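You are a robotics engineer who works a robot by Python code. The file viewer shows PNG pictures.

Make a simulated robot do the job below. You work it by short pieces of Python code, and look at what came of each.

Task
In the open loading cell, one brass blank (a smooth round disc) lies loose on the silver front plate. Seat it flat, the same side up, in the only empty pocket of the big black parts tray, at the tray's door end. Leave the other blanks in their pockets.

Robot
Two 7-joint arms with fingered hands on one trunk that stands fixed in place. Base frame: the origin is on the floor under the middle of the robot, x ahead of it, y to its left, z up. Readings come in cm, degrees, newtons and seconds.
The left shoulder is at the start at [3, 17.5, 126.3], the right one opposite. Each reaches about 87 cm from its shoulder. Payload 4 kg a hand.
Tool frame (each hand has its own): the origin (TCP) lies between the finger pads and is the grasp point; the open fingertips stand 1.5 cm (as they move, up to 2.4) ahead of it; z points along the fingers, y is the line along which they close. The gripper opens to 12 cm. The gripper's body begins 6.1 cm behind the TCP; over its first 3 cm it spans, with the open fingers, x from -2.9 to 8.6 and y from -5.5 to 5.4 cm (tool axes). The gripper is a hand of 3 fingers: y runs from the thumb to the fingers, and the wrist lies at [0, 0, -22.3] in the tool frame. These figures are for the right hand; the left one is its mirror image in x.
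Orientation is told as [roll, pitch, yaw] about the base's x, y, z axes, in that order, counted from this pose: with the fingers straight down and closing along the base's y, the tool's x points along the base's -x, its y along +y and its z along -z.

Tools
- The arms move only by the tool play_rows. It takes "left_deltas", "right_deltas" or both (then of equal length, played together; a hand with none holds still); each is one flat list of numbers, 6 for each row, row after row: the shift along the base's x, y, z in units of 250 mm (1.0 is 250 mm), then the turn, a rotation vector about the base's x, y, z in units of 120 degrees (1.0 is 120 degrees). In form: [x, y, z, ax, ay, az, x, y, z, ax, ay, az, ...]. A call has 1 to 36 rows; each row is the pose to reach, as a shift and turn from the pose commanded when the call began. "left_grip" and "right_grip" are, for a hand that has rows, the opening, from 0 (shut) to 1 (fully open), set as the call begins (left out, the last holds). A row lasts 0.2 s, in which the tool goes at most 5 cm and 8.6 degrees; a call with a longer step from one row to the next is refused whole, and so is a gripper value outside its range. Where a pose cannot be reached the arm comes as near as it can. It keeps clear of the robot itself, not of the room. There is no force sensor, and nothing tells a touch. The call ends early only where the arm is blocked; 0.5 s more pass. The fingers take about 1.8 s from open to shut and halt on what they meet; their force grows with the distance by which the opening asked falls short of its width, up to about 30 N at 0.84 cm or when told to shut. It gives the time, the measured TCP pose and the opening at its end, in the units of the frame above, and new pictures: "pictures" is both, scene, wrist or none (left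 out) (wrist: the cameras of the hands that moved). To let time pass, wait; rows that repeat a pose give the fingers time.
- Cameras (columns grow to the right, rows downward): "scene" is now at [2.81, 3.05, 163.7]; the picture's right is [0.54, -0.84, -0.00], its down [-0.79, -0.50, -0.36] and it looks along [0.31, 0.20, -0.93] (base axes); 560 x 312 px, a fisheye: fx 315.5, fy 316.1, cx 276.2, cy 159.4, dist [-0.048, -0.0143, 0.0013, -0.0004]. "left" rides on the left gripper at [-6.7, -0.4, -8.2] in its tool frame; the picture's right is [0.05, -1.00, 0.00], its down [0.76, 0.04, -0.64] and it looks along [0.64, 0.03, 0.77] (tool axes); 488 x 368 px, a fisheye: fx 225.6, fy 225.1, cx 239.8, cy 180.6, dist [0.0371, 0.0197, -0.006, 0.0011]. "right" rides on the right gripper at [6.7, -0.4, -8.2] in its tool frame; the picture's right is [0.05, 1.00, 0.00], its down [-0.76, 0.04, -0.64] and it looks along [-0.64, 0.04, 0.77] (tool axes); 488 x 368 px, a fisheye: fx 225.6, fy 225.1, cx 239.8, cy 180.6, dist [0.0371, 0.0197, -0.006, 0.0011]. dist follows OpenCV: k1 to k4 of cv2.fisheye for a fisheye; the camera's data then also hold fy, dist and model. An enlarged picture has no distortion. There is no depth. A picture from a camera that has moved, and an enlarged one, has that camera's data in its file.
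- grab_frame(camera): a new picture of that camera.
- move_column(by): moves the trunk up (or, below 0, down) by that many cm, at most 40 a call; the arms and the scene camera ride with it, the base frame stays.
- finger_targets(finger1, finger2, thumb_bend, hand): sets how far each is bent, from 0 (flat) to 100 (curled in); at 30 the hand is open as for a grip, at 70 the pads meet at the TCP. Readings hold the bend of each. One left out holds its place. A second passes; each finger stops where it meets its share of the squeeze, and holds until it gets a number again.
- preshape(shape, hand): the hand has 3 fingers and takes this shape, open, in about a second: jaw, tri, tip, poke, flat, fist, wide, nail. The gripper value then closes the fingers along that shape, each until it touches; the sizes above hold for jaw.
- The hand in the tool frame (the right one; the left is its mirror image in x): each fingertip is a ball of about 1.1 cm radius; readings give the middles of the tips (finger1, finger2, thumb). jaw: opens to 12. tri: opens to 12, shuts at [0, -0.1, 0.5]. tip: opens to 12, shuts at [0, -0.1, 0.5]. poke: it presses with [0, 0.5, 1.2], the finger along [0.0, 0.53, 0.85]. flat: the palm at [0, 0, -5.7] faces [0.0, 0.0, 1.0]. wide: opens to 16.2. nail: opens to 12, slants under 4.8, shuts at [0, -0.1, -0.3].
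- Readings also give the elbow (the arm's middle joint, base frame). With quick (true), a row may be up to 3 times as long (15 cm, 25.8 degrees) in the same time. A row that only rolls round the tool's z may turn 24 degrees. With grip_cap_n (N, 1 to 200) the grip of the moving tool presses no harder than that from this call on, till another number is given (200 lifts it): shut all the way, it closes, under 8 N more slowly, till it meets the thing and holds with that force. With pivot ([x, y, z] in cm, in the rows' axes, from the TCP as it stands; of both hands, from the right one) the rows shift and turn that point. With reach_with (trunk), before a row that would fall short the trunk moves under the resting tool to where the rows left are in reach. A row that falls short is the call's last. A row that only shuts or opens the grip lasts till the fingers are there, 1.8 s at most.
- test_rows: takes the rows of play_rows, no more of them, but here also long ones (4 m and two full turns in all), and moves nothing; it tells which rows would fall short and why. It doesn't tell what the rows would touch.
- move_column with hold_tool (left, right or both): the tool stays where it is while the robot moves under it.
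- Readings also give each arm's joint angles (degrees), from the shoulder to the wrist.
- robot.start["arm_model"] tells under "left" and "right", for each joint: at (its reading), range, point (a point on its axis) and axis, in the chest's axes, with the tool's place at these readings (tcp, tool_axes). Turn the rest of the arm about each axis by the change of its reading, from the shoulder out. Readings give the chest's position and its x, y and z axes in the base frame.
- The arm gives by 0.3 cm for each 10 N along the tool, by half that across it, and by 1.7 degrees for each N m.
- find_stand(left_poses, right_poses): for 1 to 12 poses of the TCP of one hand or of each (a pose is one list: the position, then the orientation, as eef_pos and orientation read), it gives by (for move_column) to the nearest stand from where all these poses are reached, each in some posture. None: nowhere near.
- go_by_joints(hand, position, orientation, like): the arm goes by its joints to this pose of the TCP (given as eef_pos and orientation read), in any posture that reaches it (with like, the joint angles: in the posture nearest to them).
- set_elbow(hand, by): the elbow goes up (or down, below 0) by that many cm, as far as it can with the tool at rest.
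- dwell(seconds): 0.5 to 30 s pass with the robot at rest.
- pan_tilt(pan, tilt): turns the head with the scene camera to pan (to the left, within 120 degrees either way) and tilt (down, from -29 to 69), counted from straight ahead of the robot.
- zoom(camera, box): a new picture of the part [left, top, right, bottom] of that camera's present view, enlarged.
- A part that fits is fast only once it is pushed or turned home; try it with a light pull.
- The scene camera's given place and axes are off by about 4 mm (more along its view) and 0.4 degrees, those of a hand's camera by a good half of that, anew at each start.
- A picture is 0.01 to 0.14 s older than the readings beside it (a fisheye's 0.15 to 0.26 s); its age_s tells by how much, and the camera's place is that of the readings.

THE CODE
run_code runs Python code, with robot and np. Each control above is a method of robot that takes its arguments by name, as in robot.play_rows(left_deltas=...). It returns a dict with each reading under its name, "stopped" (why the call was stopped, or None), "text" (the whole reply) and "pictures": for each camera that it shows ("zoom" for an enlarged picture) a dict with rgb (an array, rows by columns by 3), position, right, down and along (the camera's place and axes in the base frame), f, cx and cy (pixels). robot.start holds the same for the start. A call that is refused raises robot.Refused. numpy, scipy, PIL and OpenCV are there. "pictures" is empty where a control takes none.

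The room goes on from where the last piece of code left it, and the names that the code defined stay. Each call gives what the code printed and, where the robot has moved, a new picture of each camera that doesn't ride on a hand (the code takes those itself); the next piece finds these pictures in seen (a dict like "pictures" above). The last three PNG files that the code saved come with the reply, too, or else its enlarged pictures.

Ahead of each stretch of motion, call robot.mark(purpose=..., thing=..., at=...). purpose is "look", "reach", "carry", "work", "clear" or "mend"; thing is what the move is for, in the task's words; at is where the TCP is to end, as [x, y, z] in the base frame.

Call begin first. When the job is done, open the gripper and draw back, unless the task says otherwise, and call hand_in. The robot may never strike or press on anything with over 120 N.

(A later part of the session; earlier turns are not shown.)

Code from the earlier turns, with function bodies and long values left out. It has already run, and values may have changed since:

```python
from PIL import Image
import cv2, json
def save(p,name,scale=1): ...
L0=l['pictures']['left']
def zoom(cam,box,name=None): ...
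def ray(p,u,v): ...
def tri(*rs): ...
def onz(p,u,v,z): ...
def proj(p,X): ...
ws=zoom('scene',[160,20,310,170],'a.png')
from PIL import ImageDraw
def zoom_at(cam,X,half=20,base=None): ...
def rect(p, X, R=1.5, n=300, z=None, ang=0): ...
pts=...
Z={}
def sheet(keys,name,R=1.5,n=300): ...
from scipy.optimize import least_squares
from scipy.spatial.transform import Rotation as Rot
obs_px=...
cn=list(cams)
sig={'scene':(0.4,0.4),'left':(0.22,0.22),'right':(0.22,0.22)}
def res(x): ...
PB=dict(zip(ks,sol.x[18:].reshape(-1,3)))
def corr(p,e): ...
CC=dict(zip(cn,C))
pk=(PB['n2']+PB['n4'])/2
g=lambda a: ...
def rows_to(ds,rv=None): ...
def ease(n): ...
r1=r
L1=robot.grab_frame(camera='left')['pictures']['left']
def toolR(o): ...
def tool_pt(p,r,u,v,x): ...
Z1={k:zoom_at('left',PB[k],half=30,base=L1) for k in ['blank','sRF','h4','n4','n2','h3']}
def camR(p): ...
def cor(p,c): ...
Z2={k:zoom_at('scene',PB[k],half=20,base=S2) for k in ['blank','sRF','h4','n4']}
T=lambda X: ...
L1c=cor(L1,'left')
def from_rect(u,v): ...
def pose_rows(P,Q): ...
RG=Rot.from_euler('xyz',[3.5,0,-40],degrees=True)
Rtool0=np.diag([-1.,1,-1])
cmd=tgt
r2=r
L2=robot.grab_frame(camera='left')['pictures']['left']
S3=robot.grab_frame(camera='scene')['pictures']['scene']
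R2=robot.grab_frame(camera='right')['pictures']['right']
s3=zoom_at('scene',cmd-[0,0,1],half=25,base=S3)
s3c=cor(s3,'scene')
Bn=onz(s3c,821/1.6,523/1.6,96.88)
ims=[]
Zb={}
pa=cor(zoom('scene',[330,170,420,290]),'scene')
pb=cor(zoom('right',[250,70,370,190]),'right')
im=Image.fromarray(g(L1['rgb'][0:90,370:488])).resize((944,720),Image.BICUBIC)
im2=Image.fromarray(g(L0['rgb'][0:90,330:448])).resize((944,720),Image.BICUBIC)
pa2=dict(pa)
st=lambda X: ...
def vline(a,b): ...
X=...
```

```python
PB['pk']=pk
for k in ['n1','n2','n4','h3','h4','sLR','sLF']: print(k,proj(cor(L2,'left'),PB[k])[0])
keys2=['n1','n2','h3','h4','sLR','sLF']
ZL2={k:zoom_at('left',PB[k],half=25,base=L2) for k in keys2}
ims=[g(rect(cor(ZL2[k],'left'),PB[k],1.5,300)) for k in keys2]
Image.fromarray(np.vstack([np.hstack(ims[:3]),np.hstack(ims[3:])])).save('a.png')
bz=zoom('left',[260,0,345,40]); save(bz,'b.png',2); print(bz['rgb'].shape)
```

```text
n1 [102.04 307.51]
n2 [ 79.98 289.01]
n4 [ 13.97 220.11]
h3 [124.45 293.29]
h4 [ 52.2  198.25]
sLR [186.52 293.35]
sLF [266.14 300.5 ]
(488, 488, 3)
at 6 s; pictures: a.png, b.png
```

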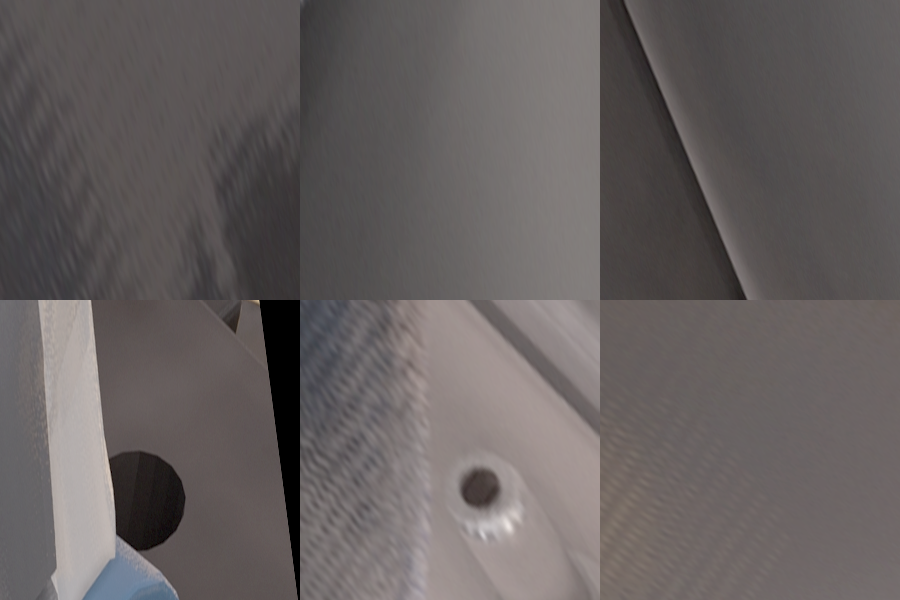

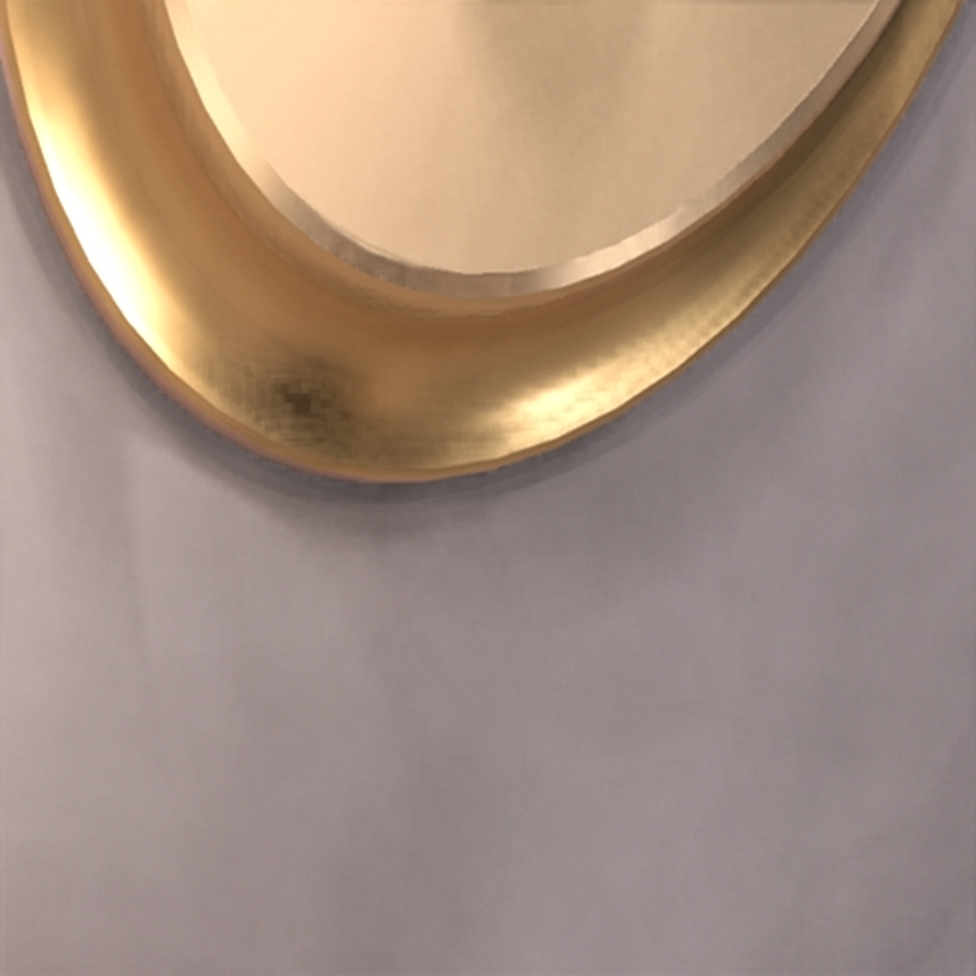

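```python
VO=[]  # (view, cam, point key, origin, camR, dir in cam)
def addray(view,c,k,p,d):
    R=camR(p); VO.append((view,c,k,np.array(p['position'],float),R,R.T@(d/np.linalg.norm(d))))
def add_px(view,c,k,p,u,v): addray(view,c,k,p,ray(p,u,v)[1])
def add_rect(view,c,k,praw,pcor,X0,u,v,sc=100,n=300):
    X=np.array(X0)+[(u-n/2)/sc,-(v-n/2)/sc,0]; uv=proj(pcor,X)[0]; add_px(view,c,k,praw,*uv)
for (k,c),(u,v) in obs_px.items(): add_rect(c+'0',c,k,Z[k,c],Z[k,c],pts[k],u,v)
for k,(u,v) in {'blank':(158,151),'sRF':(158,150),'h4':(158,151),'n4':(158,153)}.items(): add_rect('left1','left',k,Z1[k],corr(Z1[k],CC['left']),PB[k],u,v)
for k,(u,v) in {'h4':(134,200),'sLR':(180,187)}.items(): add_rect('left2','left',k,ZL2[k],cor(ZL2[k],'left'),PB[k],u,v)
for k,(u,v) in {'blank':(143,126),'sRF':(146,124)}.items(): add_rect('scene1','scene',k,Z2[k],cor(Z2[k],'scene'),PB[k],u,v)
def uncor(p,base):
    q=dict(p)
    for a in ('position','right','down','along'): q[a]=base[a]
    return q
add_px('scene3','scene','b2',uncor(pa,S3),24/1.6,405/1.6); add_px('scene3','scene','sRF',uncor(pa,S3),72/1.6,481/1.6)
add_px('right2','right','b2',uncor(pb,R2),772/1.8,286/1.8); add_px('right2','right','sRF',uncor(pb,R2),646/1.8,240/1.8)
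CIRC=[]  # view, cam, key, dz, radius, p, pixel
def add_circ(view,c,k,dz,rad,p,uvs):
    for u,v in uvs:
        R=camR(p); CIRC.append((view,c,k,dz,rad,np.array(p['position'],float),R,R.T@ray(p,u,v)[1]))
add_circ('left2','left','b2',-0.52,1.42,bz,np.array([(190,0),(250,137),(350,244),(490,273),(620,240),(760,145),(868,0)])/2)
P0=dict(PB); P0.pop('pk'); P0['b2']=np.array([42.74,27.67,96.88])
def solveBA(verbose=True,sp=0.06,sr=0.12):
    views=sorted({o[0] for o in VO}|{o[0] for o in CIRC}); keys=list(P0)
    nv=len(views)
    def unpack(x):
        return dict(zip(cn,x[:18].reshape(3,6))),dict(zip(views,x[18:18+6*nv].reshape(nv,6))),dict(zip(keys,x[18+6*nv:-1].reshape(-1,3))),x[-1]
    def pose(M,V,view,c,o,R):
        e=M[c]+V[view]; return o+R@e[:3],R@Rot.from_rotvec(np.radians(e[3:])).as_matrix()
    def res(x):
        M,V,P,dr=unpack(x); r=[]
        for view,c,k,o,R,d in VO:
            o2,R2_=pose(M,V,view,c,o,R); r+=list(np.cross(P[k]-o2,R2_@d)/0.025)
        for view,c,k,dz,rad,o,R,d in CIRC:
            o2,R2_=pose(M,V,view,c,o,R); d2=R2_@d; X=o2+d2*(P[k][2]+dz-o2[2])/d2[2]; r.append((np.linalg.norm(X[:2]-P[k][:2])-rad-dr)/0.02)
        for c in cn: r+=list(M[c][:3]/sig[c][0])+list(M[c][3:]/sig[c][1])
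        for v in views: r+=list(V[v][:3]/sp)+list(V[v][3:]/sr)
        for a,b in [('n1','n2'),('n2','n4'),('h3','h4'),('sRF','sLR'),('sLR','sLF'),('blank','b2')]: r.append((P[a][2]-P[b][2])/0.02)
        r.append(dr/0.04)
        return np.array(r)
    x0=np.r_[np.zeros(18+6*nv),np.array([P0[k] for k in keys]).ravel(),0]
    s=least_squares(res,x0); M,V,P,dr=unpack(s.x)
    sd=unpack(np.sqrt(np.diag(np.linalg.inv(s.jac.T@s.jac))))
    if verbose:
        print('cost',s.cost,'dr',dr)
        for c in cn: print(c,M[c],sd[0][c])
        for v in views: print(v,V[v])
        for k in keys: print(k,P[k],sd[2][k])
    return M,V,P
M,V,PW=solveBA()
```

```text
cost 22.084056629771574 dr -3.4767266694456464e-05
scene [-0.06  0.12 -0.76  0.32 -0.18  0.46] [0.25 0.24 0.21 0.18 0.18 0.15]
left [-0.09  0.1   0.57 -0.14  0.13 -0.27] [0.11 0.15 0.13 0.11 0.14 0.14]
right [ 0.19  0.27  0.05 -0.05 -0.03  0.21] [0.13 0.14 0.16 0.14 0.15 0.14]
left0 [ 0.01 -0.01  0.01  0.04 -0.09  0.12]
left1 [ 0.03 -0.01  0.07 -0.06 -0.03  0.08]
left2 [-0.04  0.02 -0.04 -0.02  0.16 -0.28]
right0 [ 0.01  0.01  0.01  0.   -0.02  0.05]
right2 [ 0.    0.01 -0.   -0.02  0.01  0.01]
scene0 [-0.01  0.   -0.01  0.02 -0.09  0.02]
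scene1 [ 0.   -0.   -0.01  0.01  0.05  0.05]
scene3 [ 0.01  0.    0.01 -0.01  0.02 -0.03]
blank [38.   35.56 96.75] [0.11 0.11 0.19]
n1 [ 34.5   61.31 100.69] [0.13 0.13 0.19]
n2 [ 38.46  57.3  100.68] [0.12 0.13 0.19]
n4 [ 46.34  49.39 100.68] [0.12 0.13 0.19]
sRF [41.99 24.72 95.28] [0.12 0.11 0.19]
sLR [25.29 57.19 95.28] [0.12 0.13 0.19]
sLF [17.48 49.42 95.28] [0.12 0.13 0.19]
h3 [ 35.59  50.93 100.62] [0.12 0.12 0.18]
h4 [ 43.91  42.55 100.62] [0.12 0.11 0.18]
b2 [42.56 27.78 96.76] [0.11 0.11 0.19]
at 6 s; pictures: none, as the robot has not moved
```

```python
def cor2(p,c,e=None):
    e=M[c] if e is None else e
    R=camR(p); return corr(p,np.r_[R@e[:3],R@e[3:]])
def tips_of(r): return np.array(r['left_eef_pos'])+np.array(r['left_fingertips'])@toolR(r['left_orientation']).T
def overlay_tips(p,variants,r,k=2.5,extra=None):
    im=Image.fromarray(g(p['rgb'])); im=im.resize((int(im.width*k),int(im.height*k)),Image.BICUBIC); d=ImageDraw.Draw(im)
    for X in tips_of(r):
        for q,col in variants:
            n_=(X-q['position']); L=np.linalg.norm(n_); n_/=L; a=np.cross(n_,[0,0,1]); a/=np.linalg.norm(a); b=np.cross(n_,a)
            P=np.array([X+1.105*(np.cos(t)*a+np.sin(t)*b) for t in np.linspace(0,6.29,60)])
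            d.line([tuple(x) for x in proj(q,P)*k],fill=col)
    if extra:
        for q,P,col in extra: d.line([tuple(x) for x in proj(q,P)*k],fill=col)
    return im
tz2=zoom('left',[130,100,330,240])
overlay_tips(tz2,[(tz2,(255,0,0)),(cor2(tz2,'left'),(0,255,0))],r2).save('a.png')
rz2=zoom_at('right',tips_of(r2).mean(0),half=25,base=R2)
overlay_tips(rz2,[(cor2(rz2,'right'),(0,255,0))],r2,k=2).save('b.png')
```

```text
at 6 s; pictures: a.png, b.png
```

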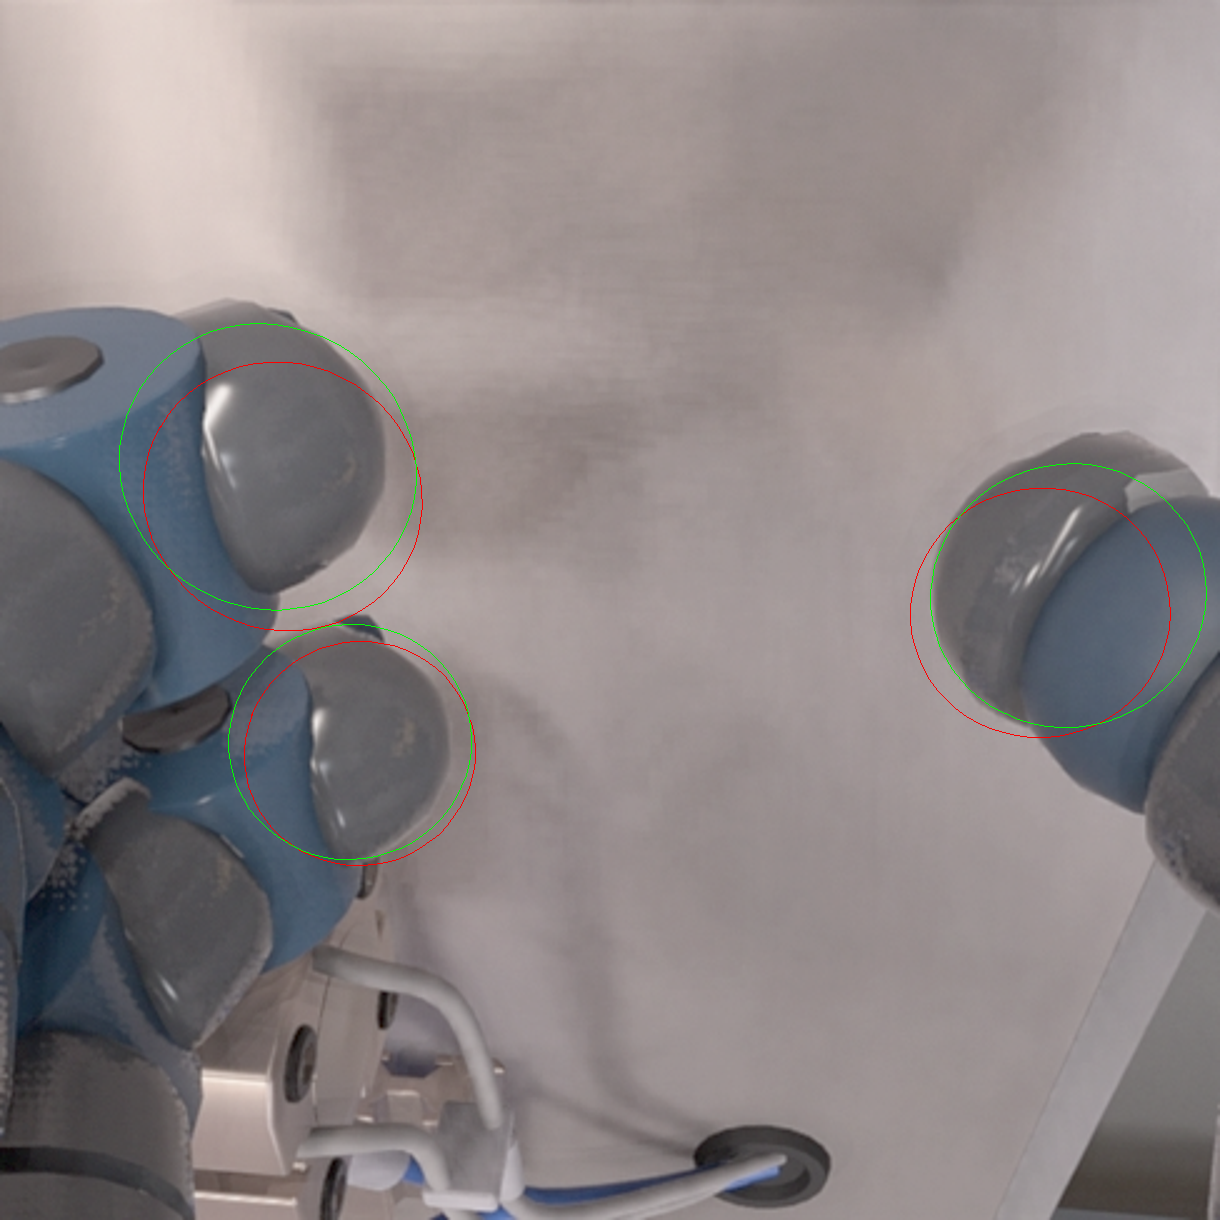

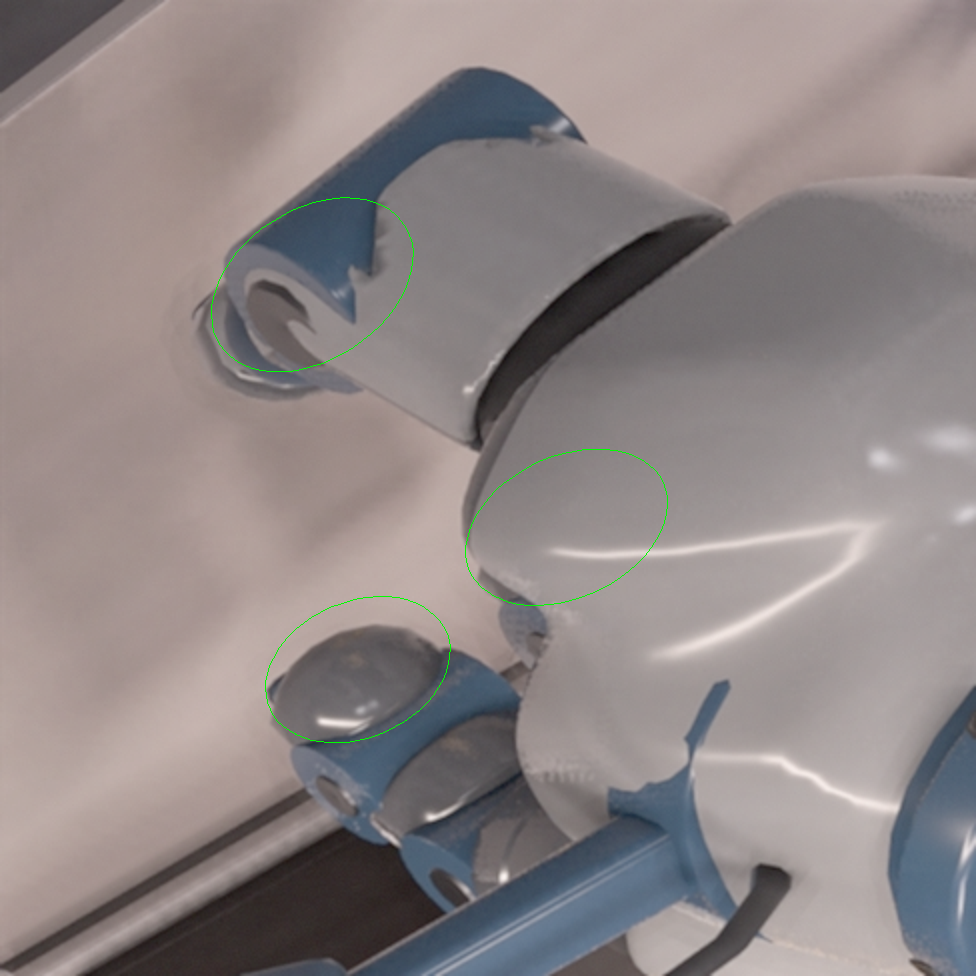

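```python
rim=PW['b2']+[0,0,-0.52+0.05]
G=rim-RG.as_matrix()@Rtool0@np.array([0,0.2,0.48]); print(G)
robot.mark(purpose='reach',thing='the loose brass blank, now farther right on the plate',at=[round(float(v),2) for v in G])
tgt=G+[0,0,1.8]
n=8; e=ease(n); tt=np.arange(1,n+1)/n
exy=np.r_[ease(n-1),1]
P=[cmd+(tgt-cmd)*a+[0,0,1.2*np.sin(np.pi*t)] for a,t in zip(exy,tt)]; Q=[RG]*n
rows=pose_rows(P,Q)
print(robot.test_rows(left_deltas=rows)['text'])
r=robot.play_rows(left_deltas=rows,pictures='none'); cmd=tgt
print(r['text']); r3=r
L3=robot.grab_frame(camera='left')['pictures']['left']; save(L3,'a.png',2)
S4=robot.grab_frame(camera='scene')['pictures']['scene']
R3=robot.grab_frame(camera='right')['pictures']['right']
def circ(c,rad,R=np.eye(3)): return np.array([np.array(c)+R@[rad*np.cos(t),rad*np.sin(t),0] for t in np.linspace(0,2*np.pi,90)])
def blank_model(q,nub,col=(0,255,255),R=np.eye(3)):
    return [(q,circ(nub-R[:,2]*0.52,1.42,R),col),(q,circ(nub,0.1,R),col),(q,circ(nub-R[:,2]*1.68,2.0,R),col)]
tz3=zoom('left',[130,70,330,240]); q=cor2(tz3,'left')
overlay_tips(tz3,[(q,(0,255,0))],r3,extra=blank_model(q,PW['b2'])).save('b.png')
rz3=zoom_at('right',rim+[0,0,1],half=28,base=R3); q=cor2(rz3,'right')
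overlay_tips(rz3,[(q,(0,255,0))],r3,k=2,extra=blank_model(q,PW['b2'])).save('c.png')
```

```text
[42.41 27.61 96.76]
every row is in reach
left fingertips at the last pose, as now bent (base frame): [[45.6, 29.1, 98.2], [43.3, 31.1, 98.2], [40.3, 25.2, 98.0]]
time_s: 7.8
left_eef_pos: [42.53, 27.69, 98.48]
left_orientation: [3.5, -0.2, -39.9]
left_finger_gap: 4.1
left_shape: jaw
left_bend: [56.0, 56.0, 56.0]
left_fingertips: [[-1.47, 3.09, 0.49], [1.49, 3.11, 0.54], [0.01, -3.27, 0.43]]
left_joint angles: [7.0, 38.5, -10.1, 116.1, -41.7, 22.8, 73.6]
left_elbow: [26.37, 28.82, 147.55]
right_eef_pos: [37.74, 5.16, 124.9]
right_orientation: [0.0, 0.0, 0.0]
right_finger_gap: 12.02
right_shape: jaw
right_bend: [30.0, 30.0, 30.0]
right_fingertips: [[1.5, 7.03, 0.53], [-1.5, 6.94, 0.5], [-0.02, -7.15, 0.27]]
right_joint angles: [-37.4, 27.0, 2.6, 101.1, -18.0, 66.3, -40.8]
right_elbow: [17.16, -16.59, 156.35]
left joints allow a turn about the tool's z of: [270.0, -180.0]
trunk travel left (down, up): [-32.5, 21.5]
chest position: [0.05, 0.0, 126.25]
chest axes: [[1.0, 0.0002, -0.0003], [-0.0002, 1.0, 0.0], [0.0003, 0.0, 1.0]]
head pan, tilt: [43.9, 44.9]
at 8 s; pictures: scene, a.png, b.png, c.png
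```

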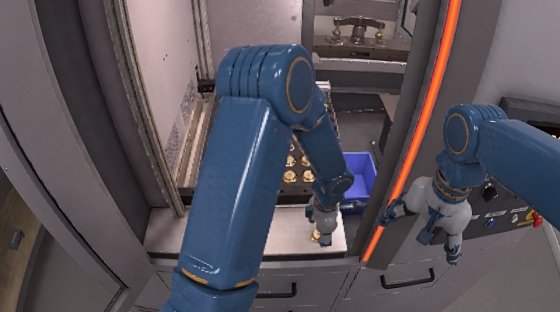

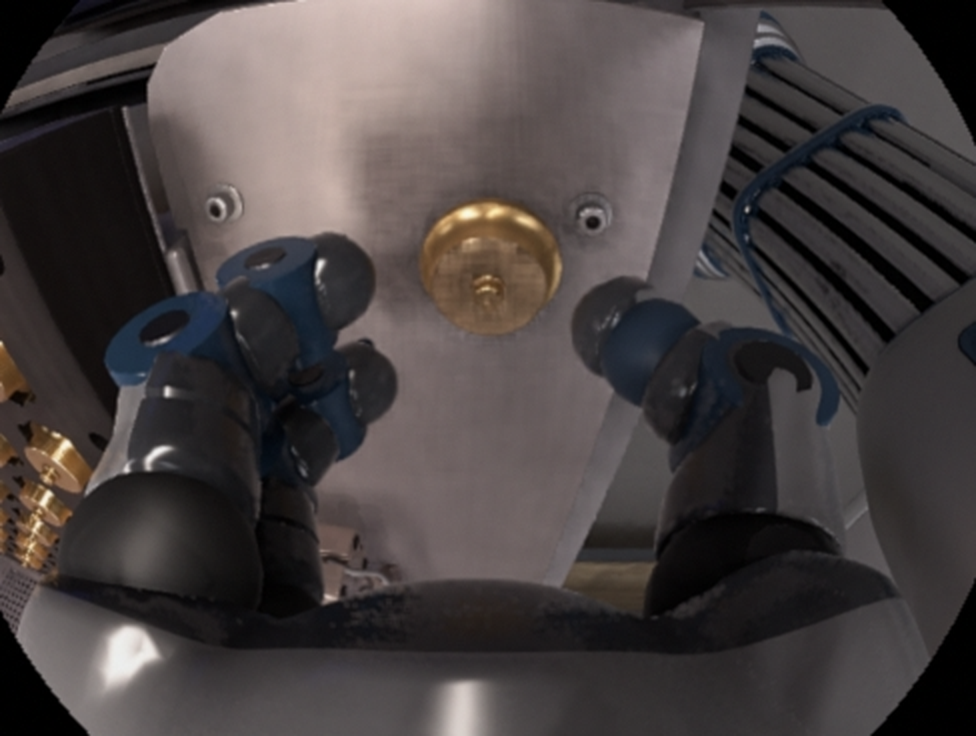

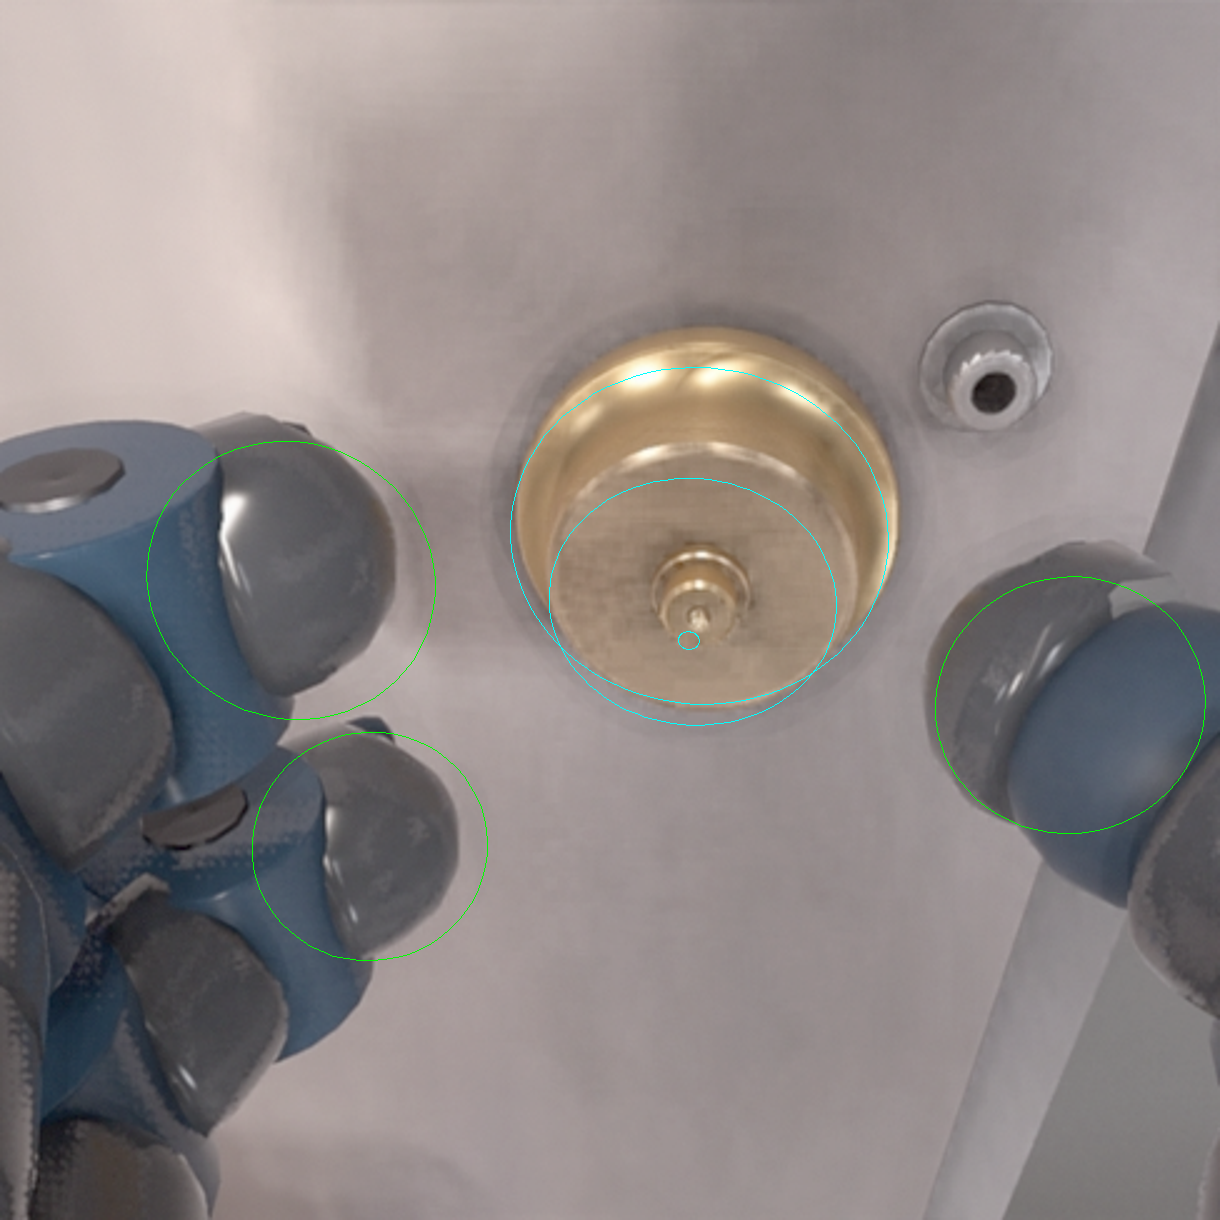

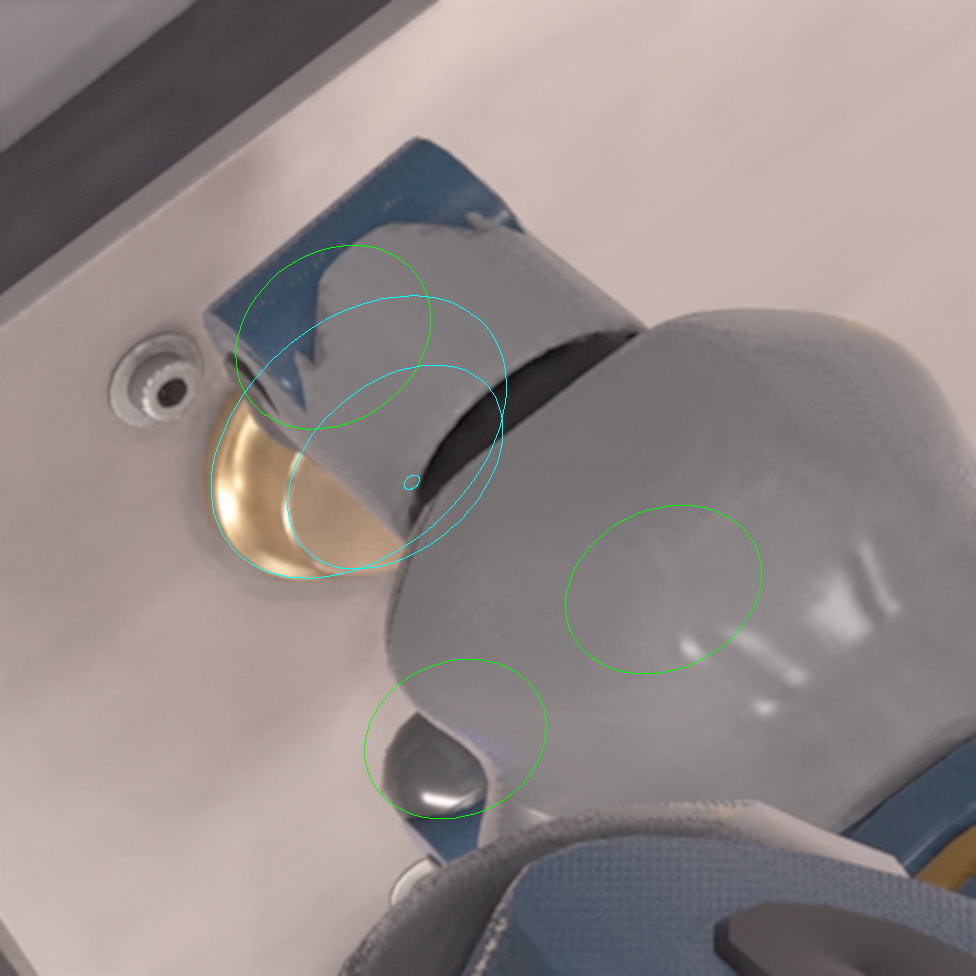

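```python
add_px('left3','left','b2',tz3,698/2.5,616/2.5); add_px('left3','left','sRF',tz3,993/2.5,393/2.5)
add_px('right3','right','sRF',rz3,172/2,392/2)
# rear right screw, from earlier stills
P0['sRR']=onz(cor2(uncor(pa,S3),'scene'),39/1.6,260/1.6,95.28)
add_px('scene3','scene','sRR',uncor(pa,S3),39/1.6,260/1.6); add_px('scene0','scene','sRR',ws,449,204)
zz=zoom('left',[85,75,135,125]); save(zz,'a.png')
for r_,L_ in ((robot.start,L0),(r1,L1),(r2,L2),(r3,L3)):
    R=toolR(r_['left_orientation']); print(R.T@(L_['position']-r_['left_eef_pos']), (R.T@camR(L_)).T.round(3).tolist())
print(proj(zz,P0['sRR']))
```

```text
[-6.72 -0.22 -8.27] [[0.054, -0.999, 0.001], [0.766, 0.04, -0.641], [0.64, 0.035, 0.767]]
[-6.75 -0.37 -8.32] [[0.056, -0.998, 0.001], [0.766, 0.043, -0.641], [0.64, 0.037, 0.767]]
[-6.79 -0.43 -8.37] [[0.052, -0.999, 0.001], [0.764, 0.039, -0.643], [0.643, 0.034, 0.765]]
[-6.77 -0.35 -8.24] [[0.053, -0.999, 0.002], [0.765, 0.039, -0.643], [0.642, 0.036, 0.766]]
[[277.31 378.67]]
at 8 s; pictures: a.png
```

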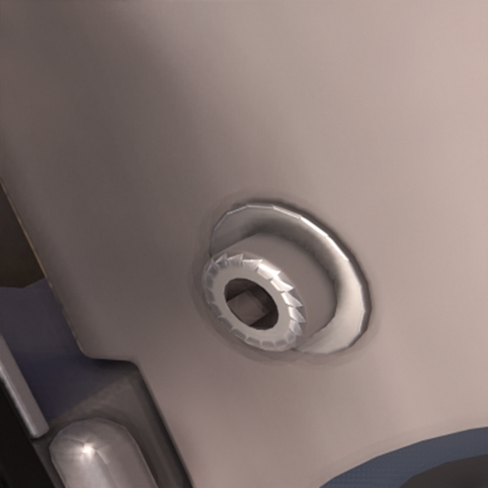

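```python
add_px('left3','left','sRR',zz,251,304)
M,V,PW=solveBA(sp=0.07,sr=0.12)
mount_o=np.array([-6.75,-0.36,-8.28]); 
mount_R=Rot.from_matrix([toolR(r_['left_orientation']).T@camR(L_) for r_,L_ in ((robot.start,L0),(r1,L1),(r2,L2),(r3,L3))]).mean().as_matrix()
def true_tcp(L,view):
    e=V[view]; R=camR(L); o=L['position']+R@e[:3]; Rc=R@Rot.from_rotvec(np.radians(e[3:])).as_matrix()
    Rt=Rc@mount_R.T; return o-Rt@mount_o,Rt
for L_,v,c_ in ((L0,'left0',[35.43,45.32,126.78]),(L1,'left1',[38.15,35.2,104.5]),(L2,'left2',[37.83,35.2,98.63]),(L3,'left3',cmd)):
    o,Rt=true_tcp(L_,v); print(v,o,o-c_,Rot.from_matrix(Rt@Rtool0).as_euler('xyz',degrees=True))
o,Rt=true_tcp(L3,'left3')
want=PW['b2']+[0,0,-0.52+0.05]-Rt@np.array([0,0.2,0.48]); print('shift',want-o)
```

```text
cost 28.616065501228015 dr 0.015100592101022674
scene [-0.02  0.26 -0.78  0.32 -0.16  0.47] [0.25 0.24 0.2  0.17 0.18 0.15]
left [-0.03  0.12  0.63 -0.15  0.18 -0.24] [0.11 0.15 0.13 0.11 0.14 0.14]
right [ 0.06  0.21  0.02 -0.05 -0.06  0.21] [0.13 0.14 0.16 0.14 0.15 0.14]
left0 [ 0.01 -0.01  0.    0.04 -0.09  0.12]
left1 [ 0.06 -0.02  0.08 -0.04 -0.03  0.09]
left2 [-0.02 -0.04 -0.08  0.02  0.21 -0.27]
left3 [-0.05  0.09  0.06 -0.06 -0.04 -0.  ]
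right0 [ 0.01  0.01 -0.    0.01 -0.01  0.05]
right2 [ 0.    0.01 -0.   -0.01  0.01  0.01]
right3 [-0.    0.01  0.   -0.02 -0.01  0.01]
scene0 [-0.01  0.02 -0.03  0.04 -0.09 -0.01]
scene1 [ 0.   -0.01 -0.02  0.01  0.03  0.05]
scene3 [ 0.01 -0.    0.03 -0.02  0.04  0.01]
blank [37.96 35.46 96.67] [0.11 0.11 0.18]
n1 [ 34.44  61.23 100.61] [0.13 0.14 0.18]
n2 [ 38.41  57.23 100.61] [0.12 0.13 0.18]
n4 [ 46.3   49.31 100.6 ] [0.12 0.13 0.18]
sRF [41.95 24.6  95.21] [0.11 0.11 0.19]
sLR [25.22 57.1  95.21] [0.12 0.13 0.19]
sLF [17.41 49.32 95.21] [0.12 0.12 0.19]
h3 [ 35.53  50.84 100.55] [0.12 0.12 0.18]
h4 [ 43.86  42.46 100.55] [0.12 0.11 0.18]
b2 [42.53 27.67 96.67] [0.11 0.11 0.18]
sRR [49.58 32.14 95.27] [0.13 0.13 0.2 ]
left0 [ 35.42  45.46 126.75] [-0.01  0.14 -0.03] [-0.13 -0.01 -0.14]
left1 [ 38.04  35.22 104.47] [-0.11  0.02 -0.03] [-0.15  0.06 -0.13]
left2 [37.81 35.28 98.71] [-0.02  0.08  0.08] [  3.58  -0.25 -39.56]
left3 [42.5  27.81 98.47] [ 0.09  0.2  -0.09] [  3.6   -0.09 -39.87]
shift [-0.12 -0.32 -1.81]
at 8 s; pictures: none, as the robot has not moved
```

```python
tgt=cmd+[-0.1,-0.25,-1.9]
robot.mark(purpose='reach',thing='the loose brass blank',at=[round(float(v),2) for v in tgt])
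n=3; P=[cmd+(tgt-cmd)*a for a in ease(n)]
r=robot.play_rows(left_deltas=pose_rows(P,[RG]*n),pictures='none'); cmd=tgt; r4=r
print(r['left_eef_pos'],r['left_orientation'],r['stopped'])
L4=robot.grab_frame(camera='left')['pictures']['left']
tz4=zoom('left',[130,70,330,240]); q=cor2(tz4,'left')
overlay_tips(tz4,[(q,(0,255,0))],r4,k=2,extra=blank_model(q,PW['b2'])).save('a.png')
```

```text
[42.39, 27.48, 96.52] [3.5, -0.2, -39.9] None
at 9 s; pictures: scene, a.png
```

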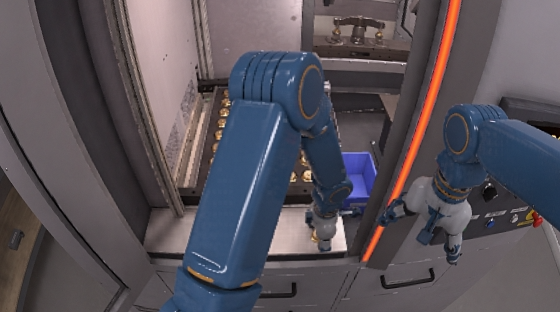

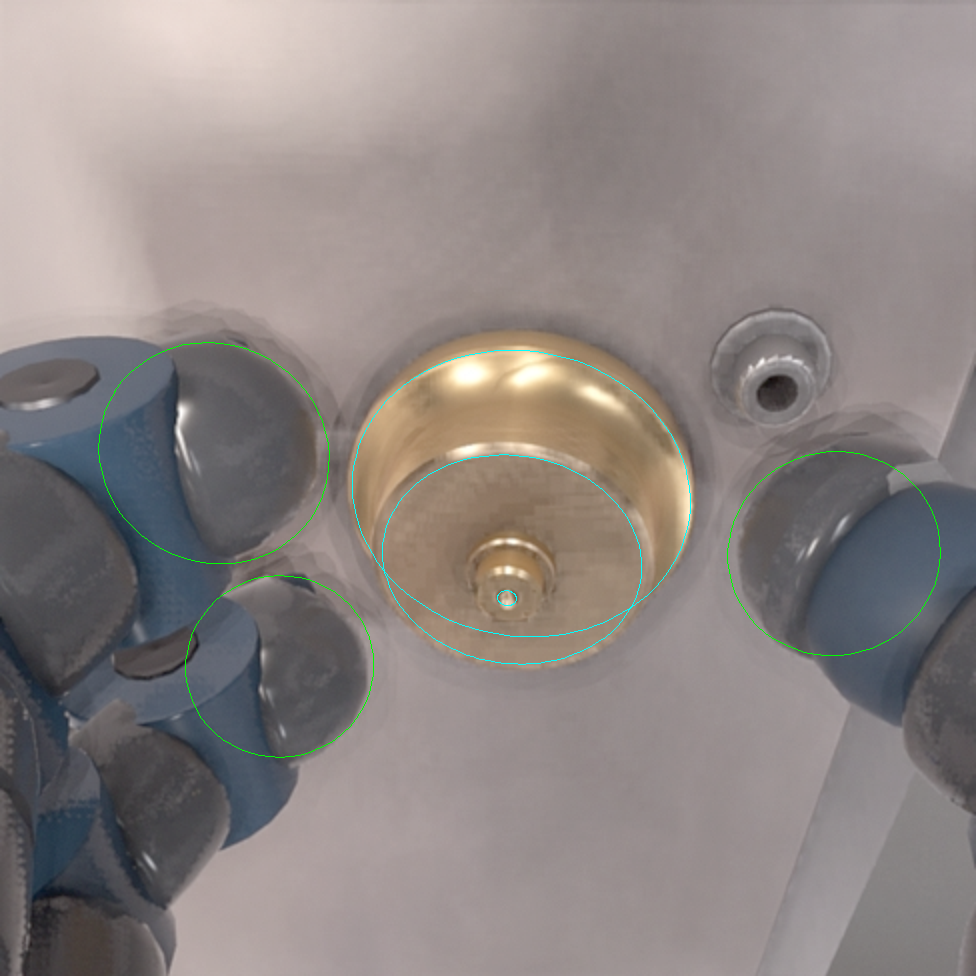

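```python
r=robot.play_rows(left_deltas=[0,0,0,0,0,0],left_grip=0.0,grip_cap_n=10,pictures='none'); r5=r
print(r['text'])
L5=robot.grab_frame(camera='left')['pictures']['left']
tz5=zoom('left',[130,70,330,240]); q=cor2(tz5,'left')
overlay_tips(tz5,[(q,(0,255,0))],r5,k=2,extra=blank_model(q,PW['b2'])).save('a.png')
rz5=zoom_at('right',rim+[0,0,1],half=28,base=R3); q=cor2(rz5,'right')
overlay_tips(rz5,[(q,(0,255,0))],r5,k=2,extra=blank_model(q,PW['b2'])).save('b.png')
```

```text
time_s: 10.6
left_eef_pos: [42.39, 27.45, 96.54]
left_orientation: [3.5, -0.2, -39.9]
left_finger_gap: 2.01
left_shape: jaw
left_bend: [64.0, 62.0, 64.0]
left_fingertips: [[-1.53, 1.97, 0.46], [1.71, 2.17, 0.54], [-0.01, -2.08, 0.31]]
left_joint angles: [5.9, 41.4, -12.1, 116.1, -42.8, 19.7, 75.4]
left_elbow: [27.48, 28.54, 146.46]
right_eef_pos: [37.74, 5.16, 124.9]
right_orientation: [0.0, 0.0, 0.0]
right_finger_gap: 12.02
right_shape: jaw
right_bend: [30.0, 30.0, 30.0]
right_fingertips: [[1.5, 7.03, 0.53], [-1.5, 6.94, 0.5], [-0.02, -7.15, 0.27]]
right_joint angles: [-37.4, 27.0, 2.6, 101.1, -18.0, 66.3, -40.8]
right_elbow: [17.16, -16.59, 156.35]
left joints allow a turn about the tool's z of: [270.0, -180.0]
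trunk travel left (down, up): [-32.5, 21.5]
chest position: [0.05, 0.0, 126.25]
chest axes: [[1.0, 0.0001, -0.0003], [-0.0001, 1.0, 0.0], [0.0003, 0.0, 1.0]]
head pan, tilt: [43.9, 44.9]
at 11 s; pictures: scene, a.png, b.png
```

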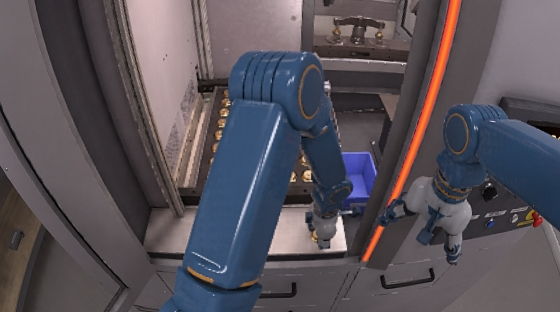

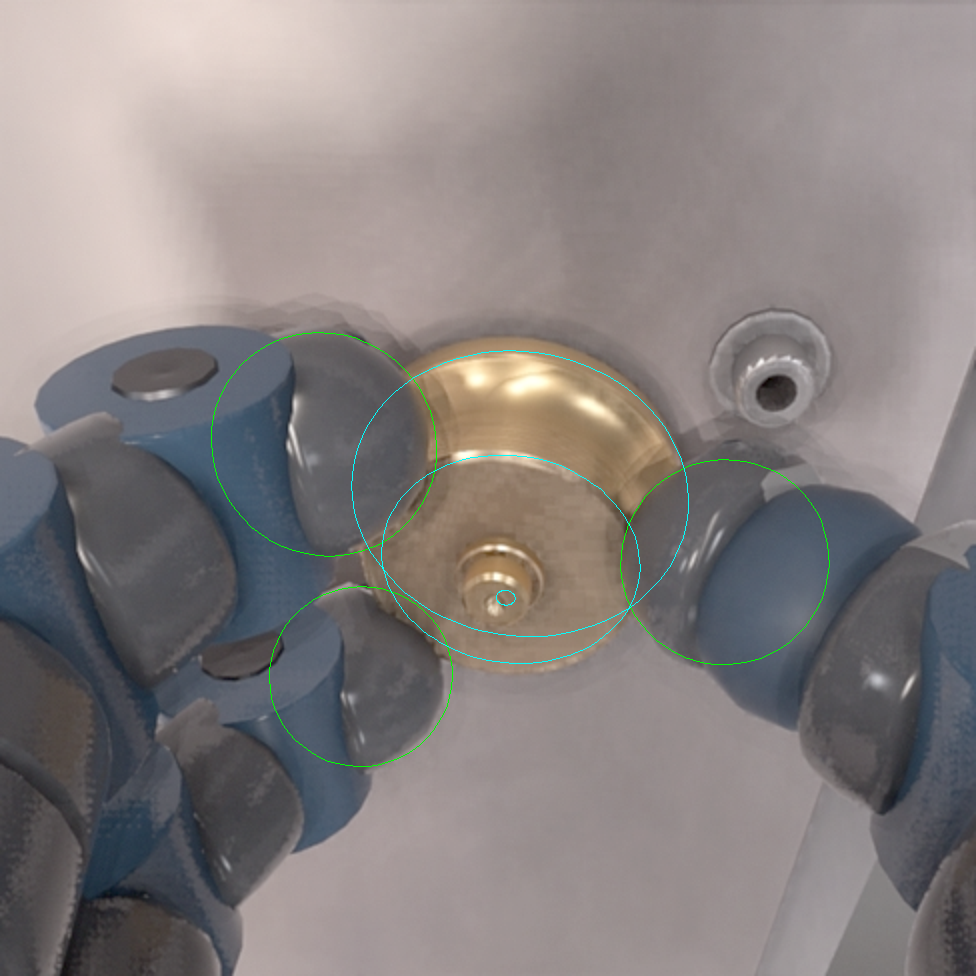

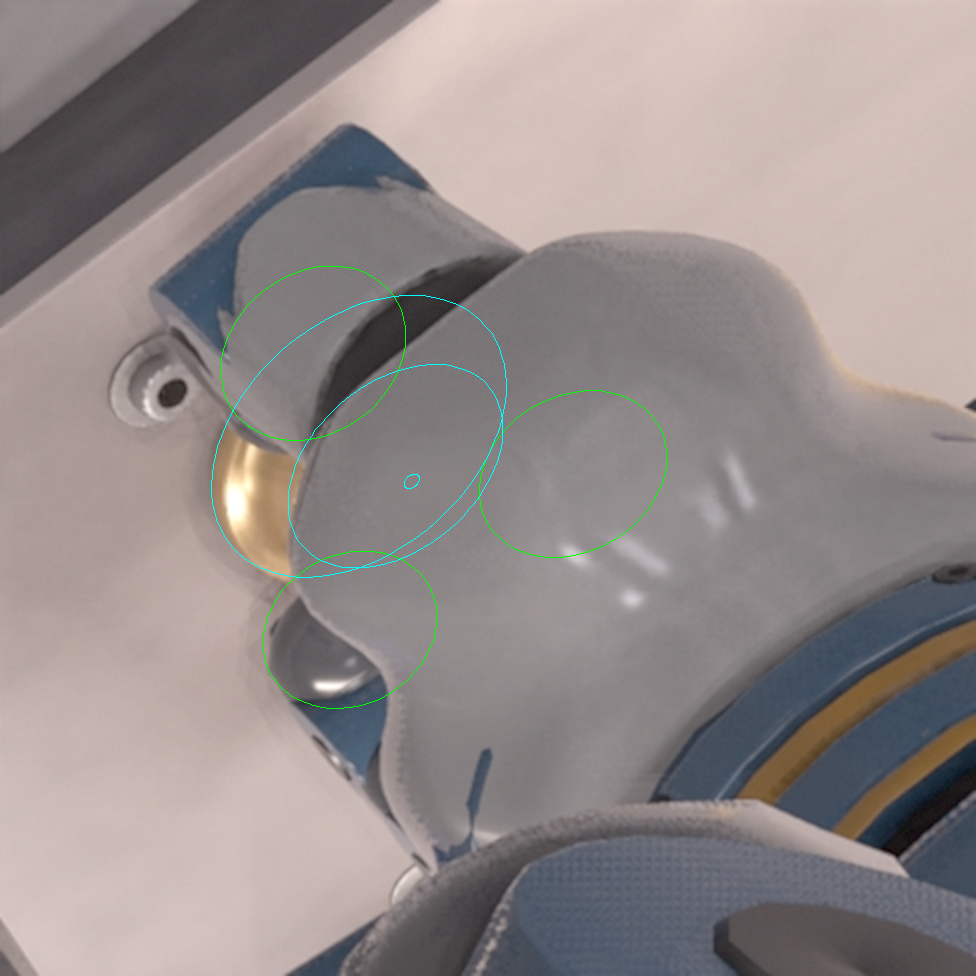

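```python
robot.mark(purpose='carry',thing='the brass blank, to the empty pocket of the parts tray',at=[42.3,53.0,101.0])
tgt=cmd+[0,0,3.5]
n=5; P=[cmd+(tgt-cmd)*a for a in ease(n)]
r=robot.play_rows(left_deltas=pose_rows(P,[RG]*n),pictures='none'); cmd=tgt; r6=r
print(r['left_eef_pos'],r['left_orientation'],r['stopped'],r['left_finger_gap'],r['left_fingertips'])
L6=robot.grab_frame(camera='left')['pictures']['left']
tz6=zoom('left',[130,70,330,240])
Image.fromarray(np.hstack([g(tz5['rgb']),g(tz6['rgb'])])).resize((1756,878),Image.BICUBIC).save('a.png')
```

```text
[42.31, 27.36, 100.27] [3.5, -0.2, -39.8] None 0.13 [[-1.54, 1.4, 0.84], [1.51, 1.39, 0.72], [0.02, -1.26, 0.35]]
at 12 s; pictures: scene, a.png
```

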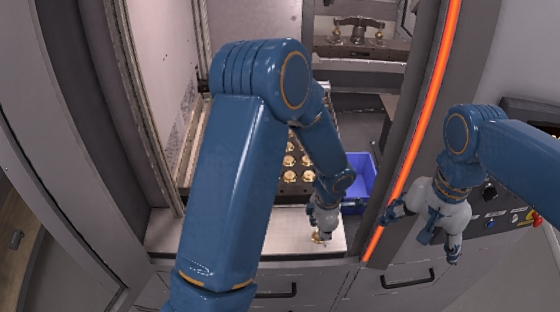

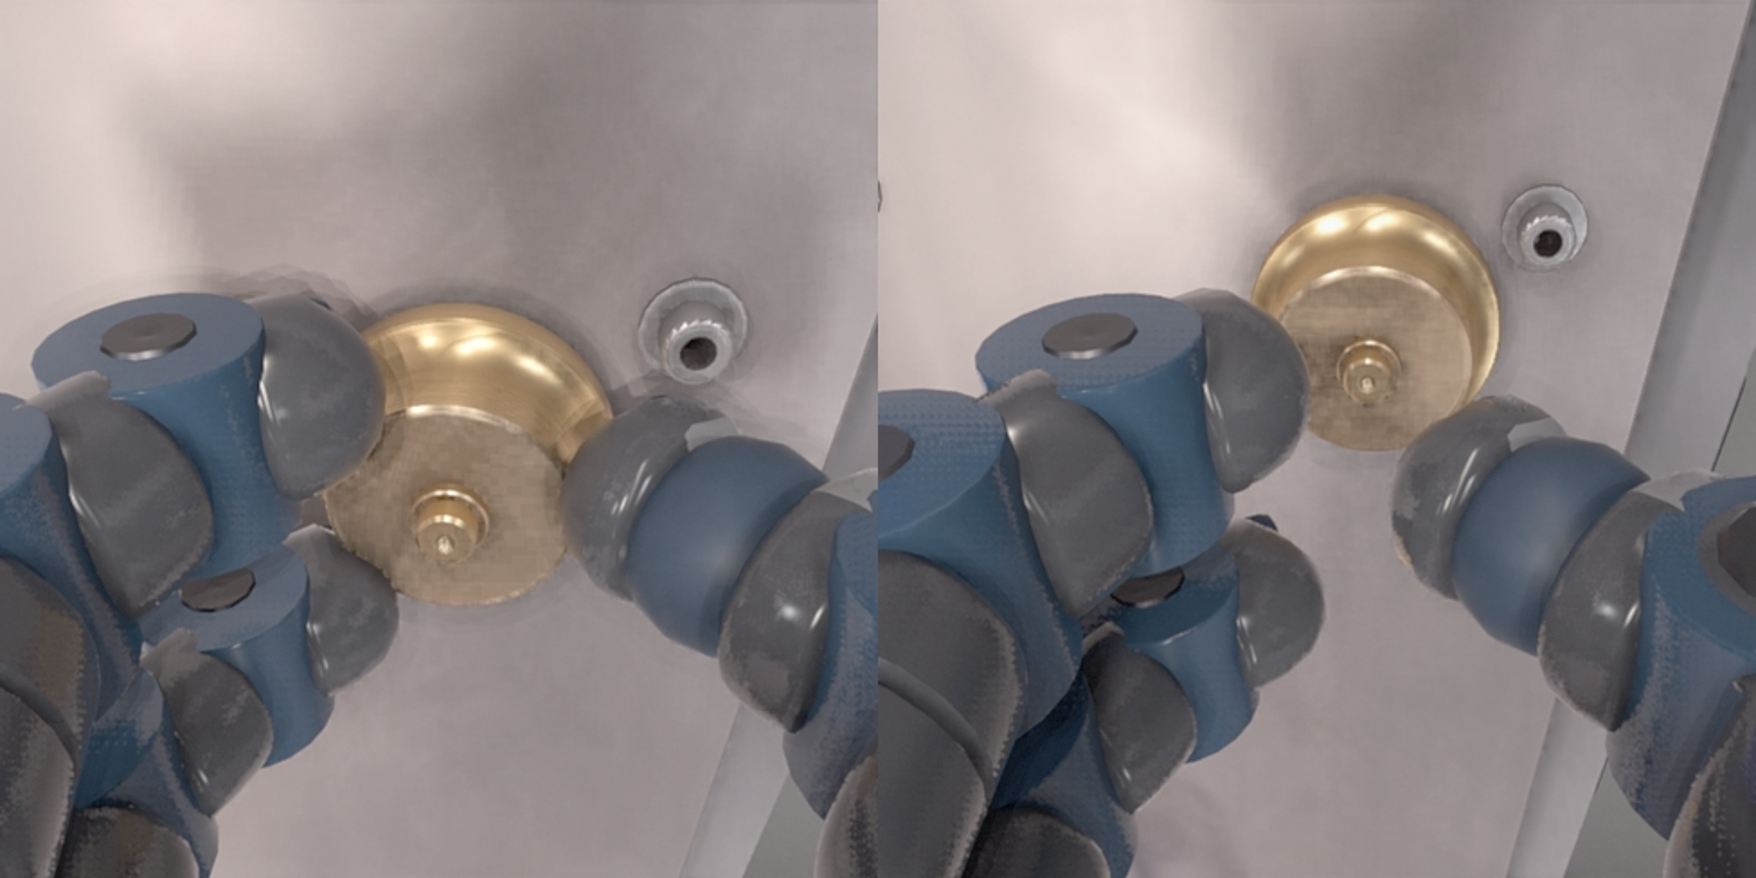

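```python
rr=robot.grab_frame(camera='left'); L7=rr['pictures']['left']; print(rr['text'])
tz7=zoom('left',[190,60,310,180]); q=cor2(tz7,'left')
im=Image.fromarray(g(tz7['rgb'])).resize((976,976),Image.BICUBIC); d=ImageDraw.Draw(im)
for qq,P_,col in blank_model(q,PW['b2'])+[(q,circ(PW['sRF'],0.2),(255,0,0))]: d.line([tuple(x) for x in proj(qq,P_)*2],fill=col)
im.save('a.png')
rz7=zoom_at('right',PW['b2'],half=22,base=R3); q=cor2(rz7,'right')
im=Image.fromarray(g(rz7['rgb'])).resize((976,976),Image.BICUBIC); d=ImageDraw.Draw(im)
for qq,P_,col in blank_model(q,PW['b2'])+[(q,circ(PW['sRF'],0.2),(255,0,0))]: d.line([tuple(x) for x in proj(qq,P_)*2],fill=col)
im.save('b.png')
# side profile from the first right-camera still
q=cor2(Z['blank','right'],'right'); Bc=PW['blank']; v=(Bc-q['position']); v/=np.linalg.norm(v); a=np.cross(v,[0,0,1]); a/=np.linalg.norm(a); b=np.cross(a,v)
gg=np.linspace(-3,3,900); A,Bb=np.meshgrid(gg,-gg); PP=(Bc-[0,0,1])+A[...,None]*a+Bb[...,None]*b
uv=proj(q,PP.reshape(-1,3)).reshape(900,900,2).astype(np.float32)
Image.fromarray(cv2.remap(q['rgb'],uv[...,0],uv[...,1],cv2.INTER_CUBIC)).save('c.png'); print('elev',np.degrees(np.arcsin(-v[2])))
```

```text
taken
elev 49.29016441987366
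at 12 s; pictures: a.png, b.png, c.png
```

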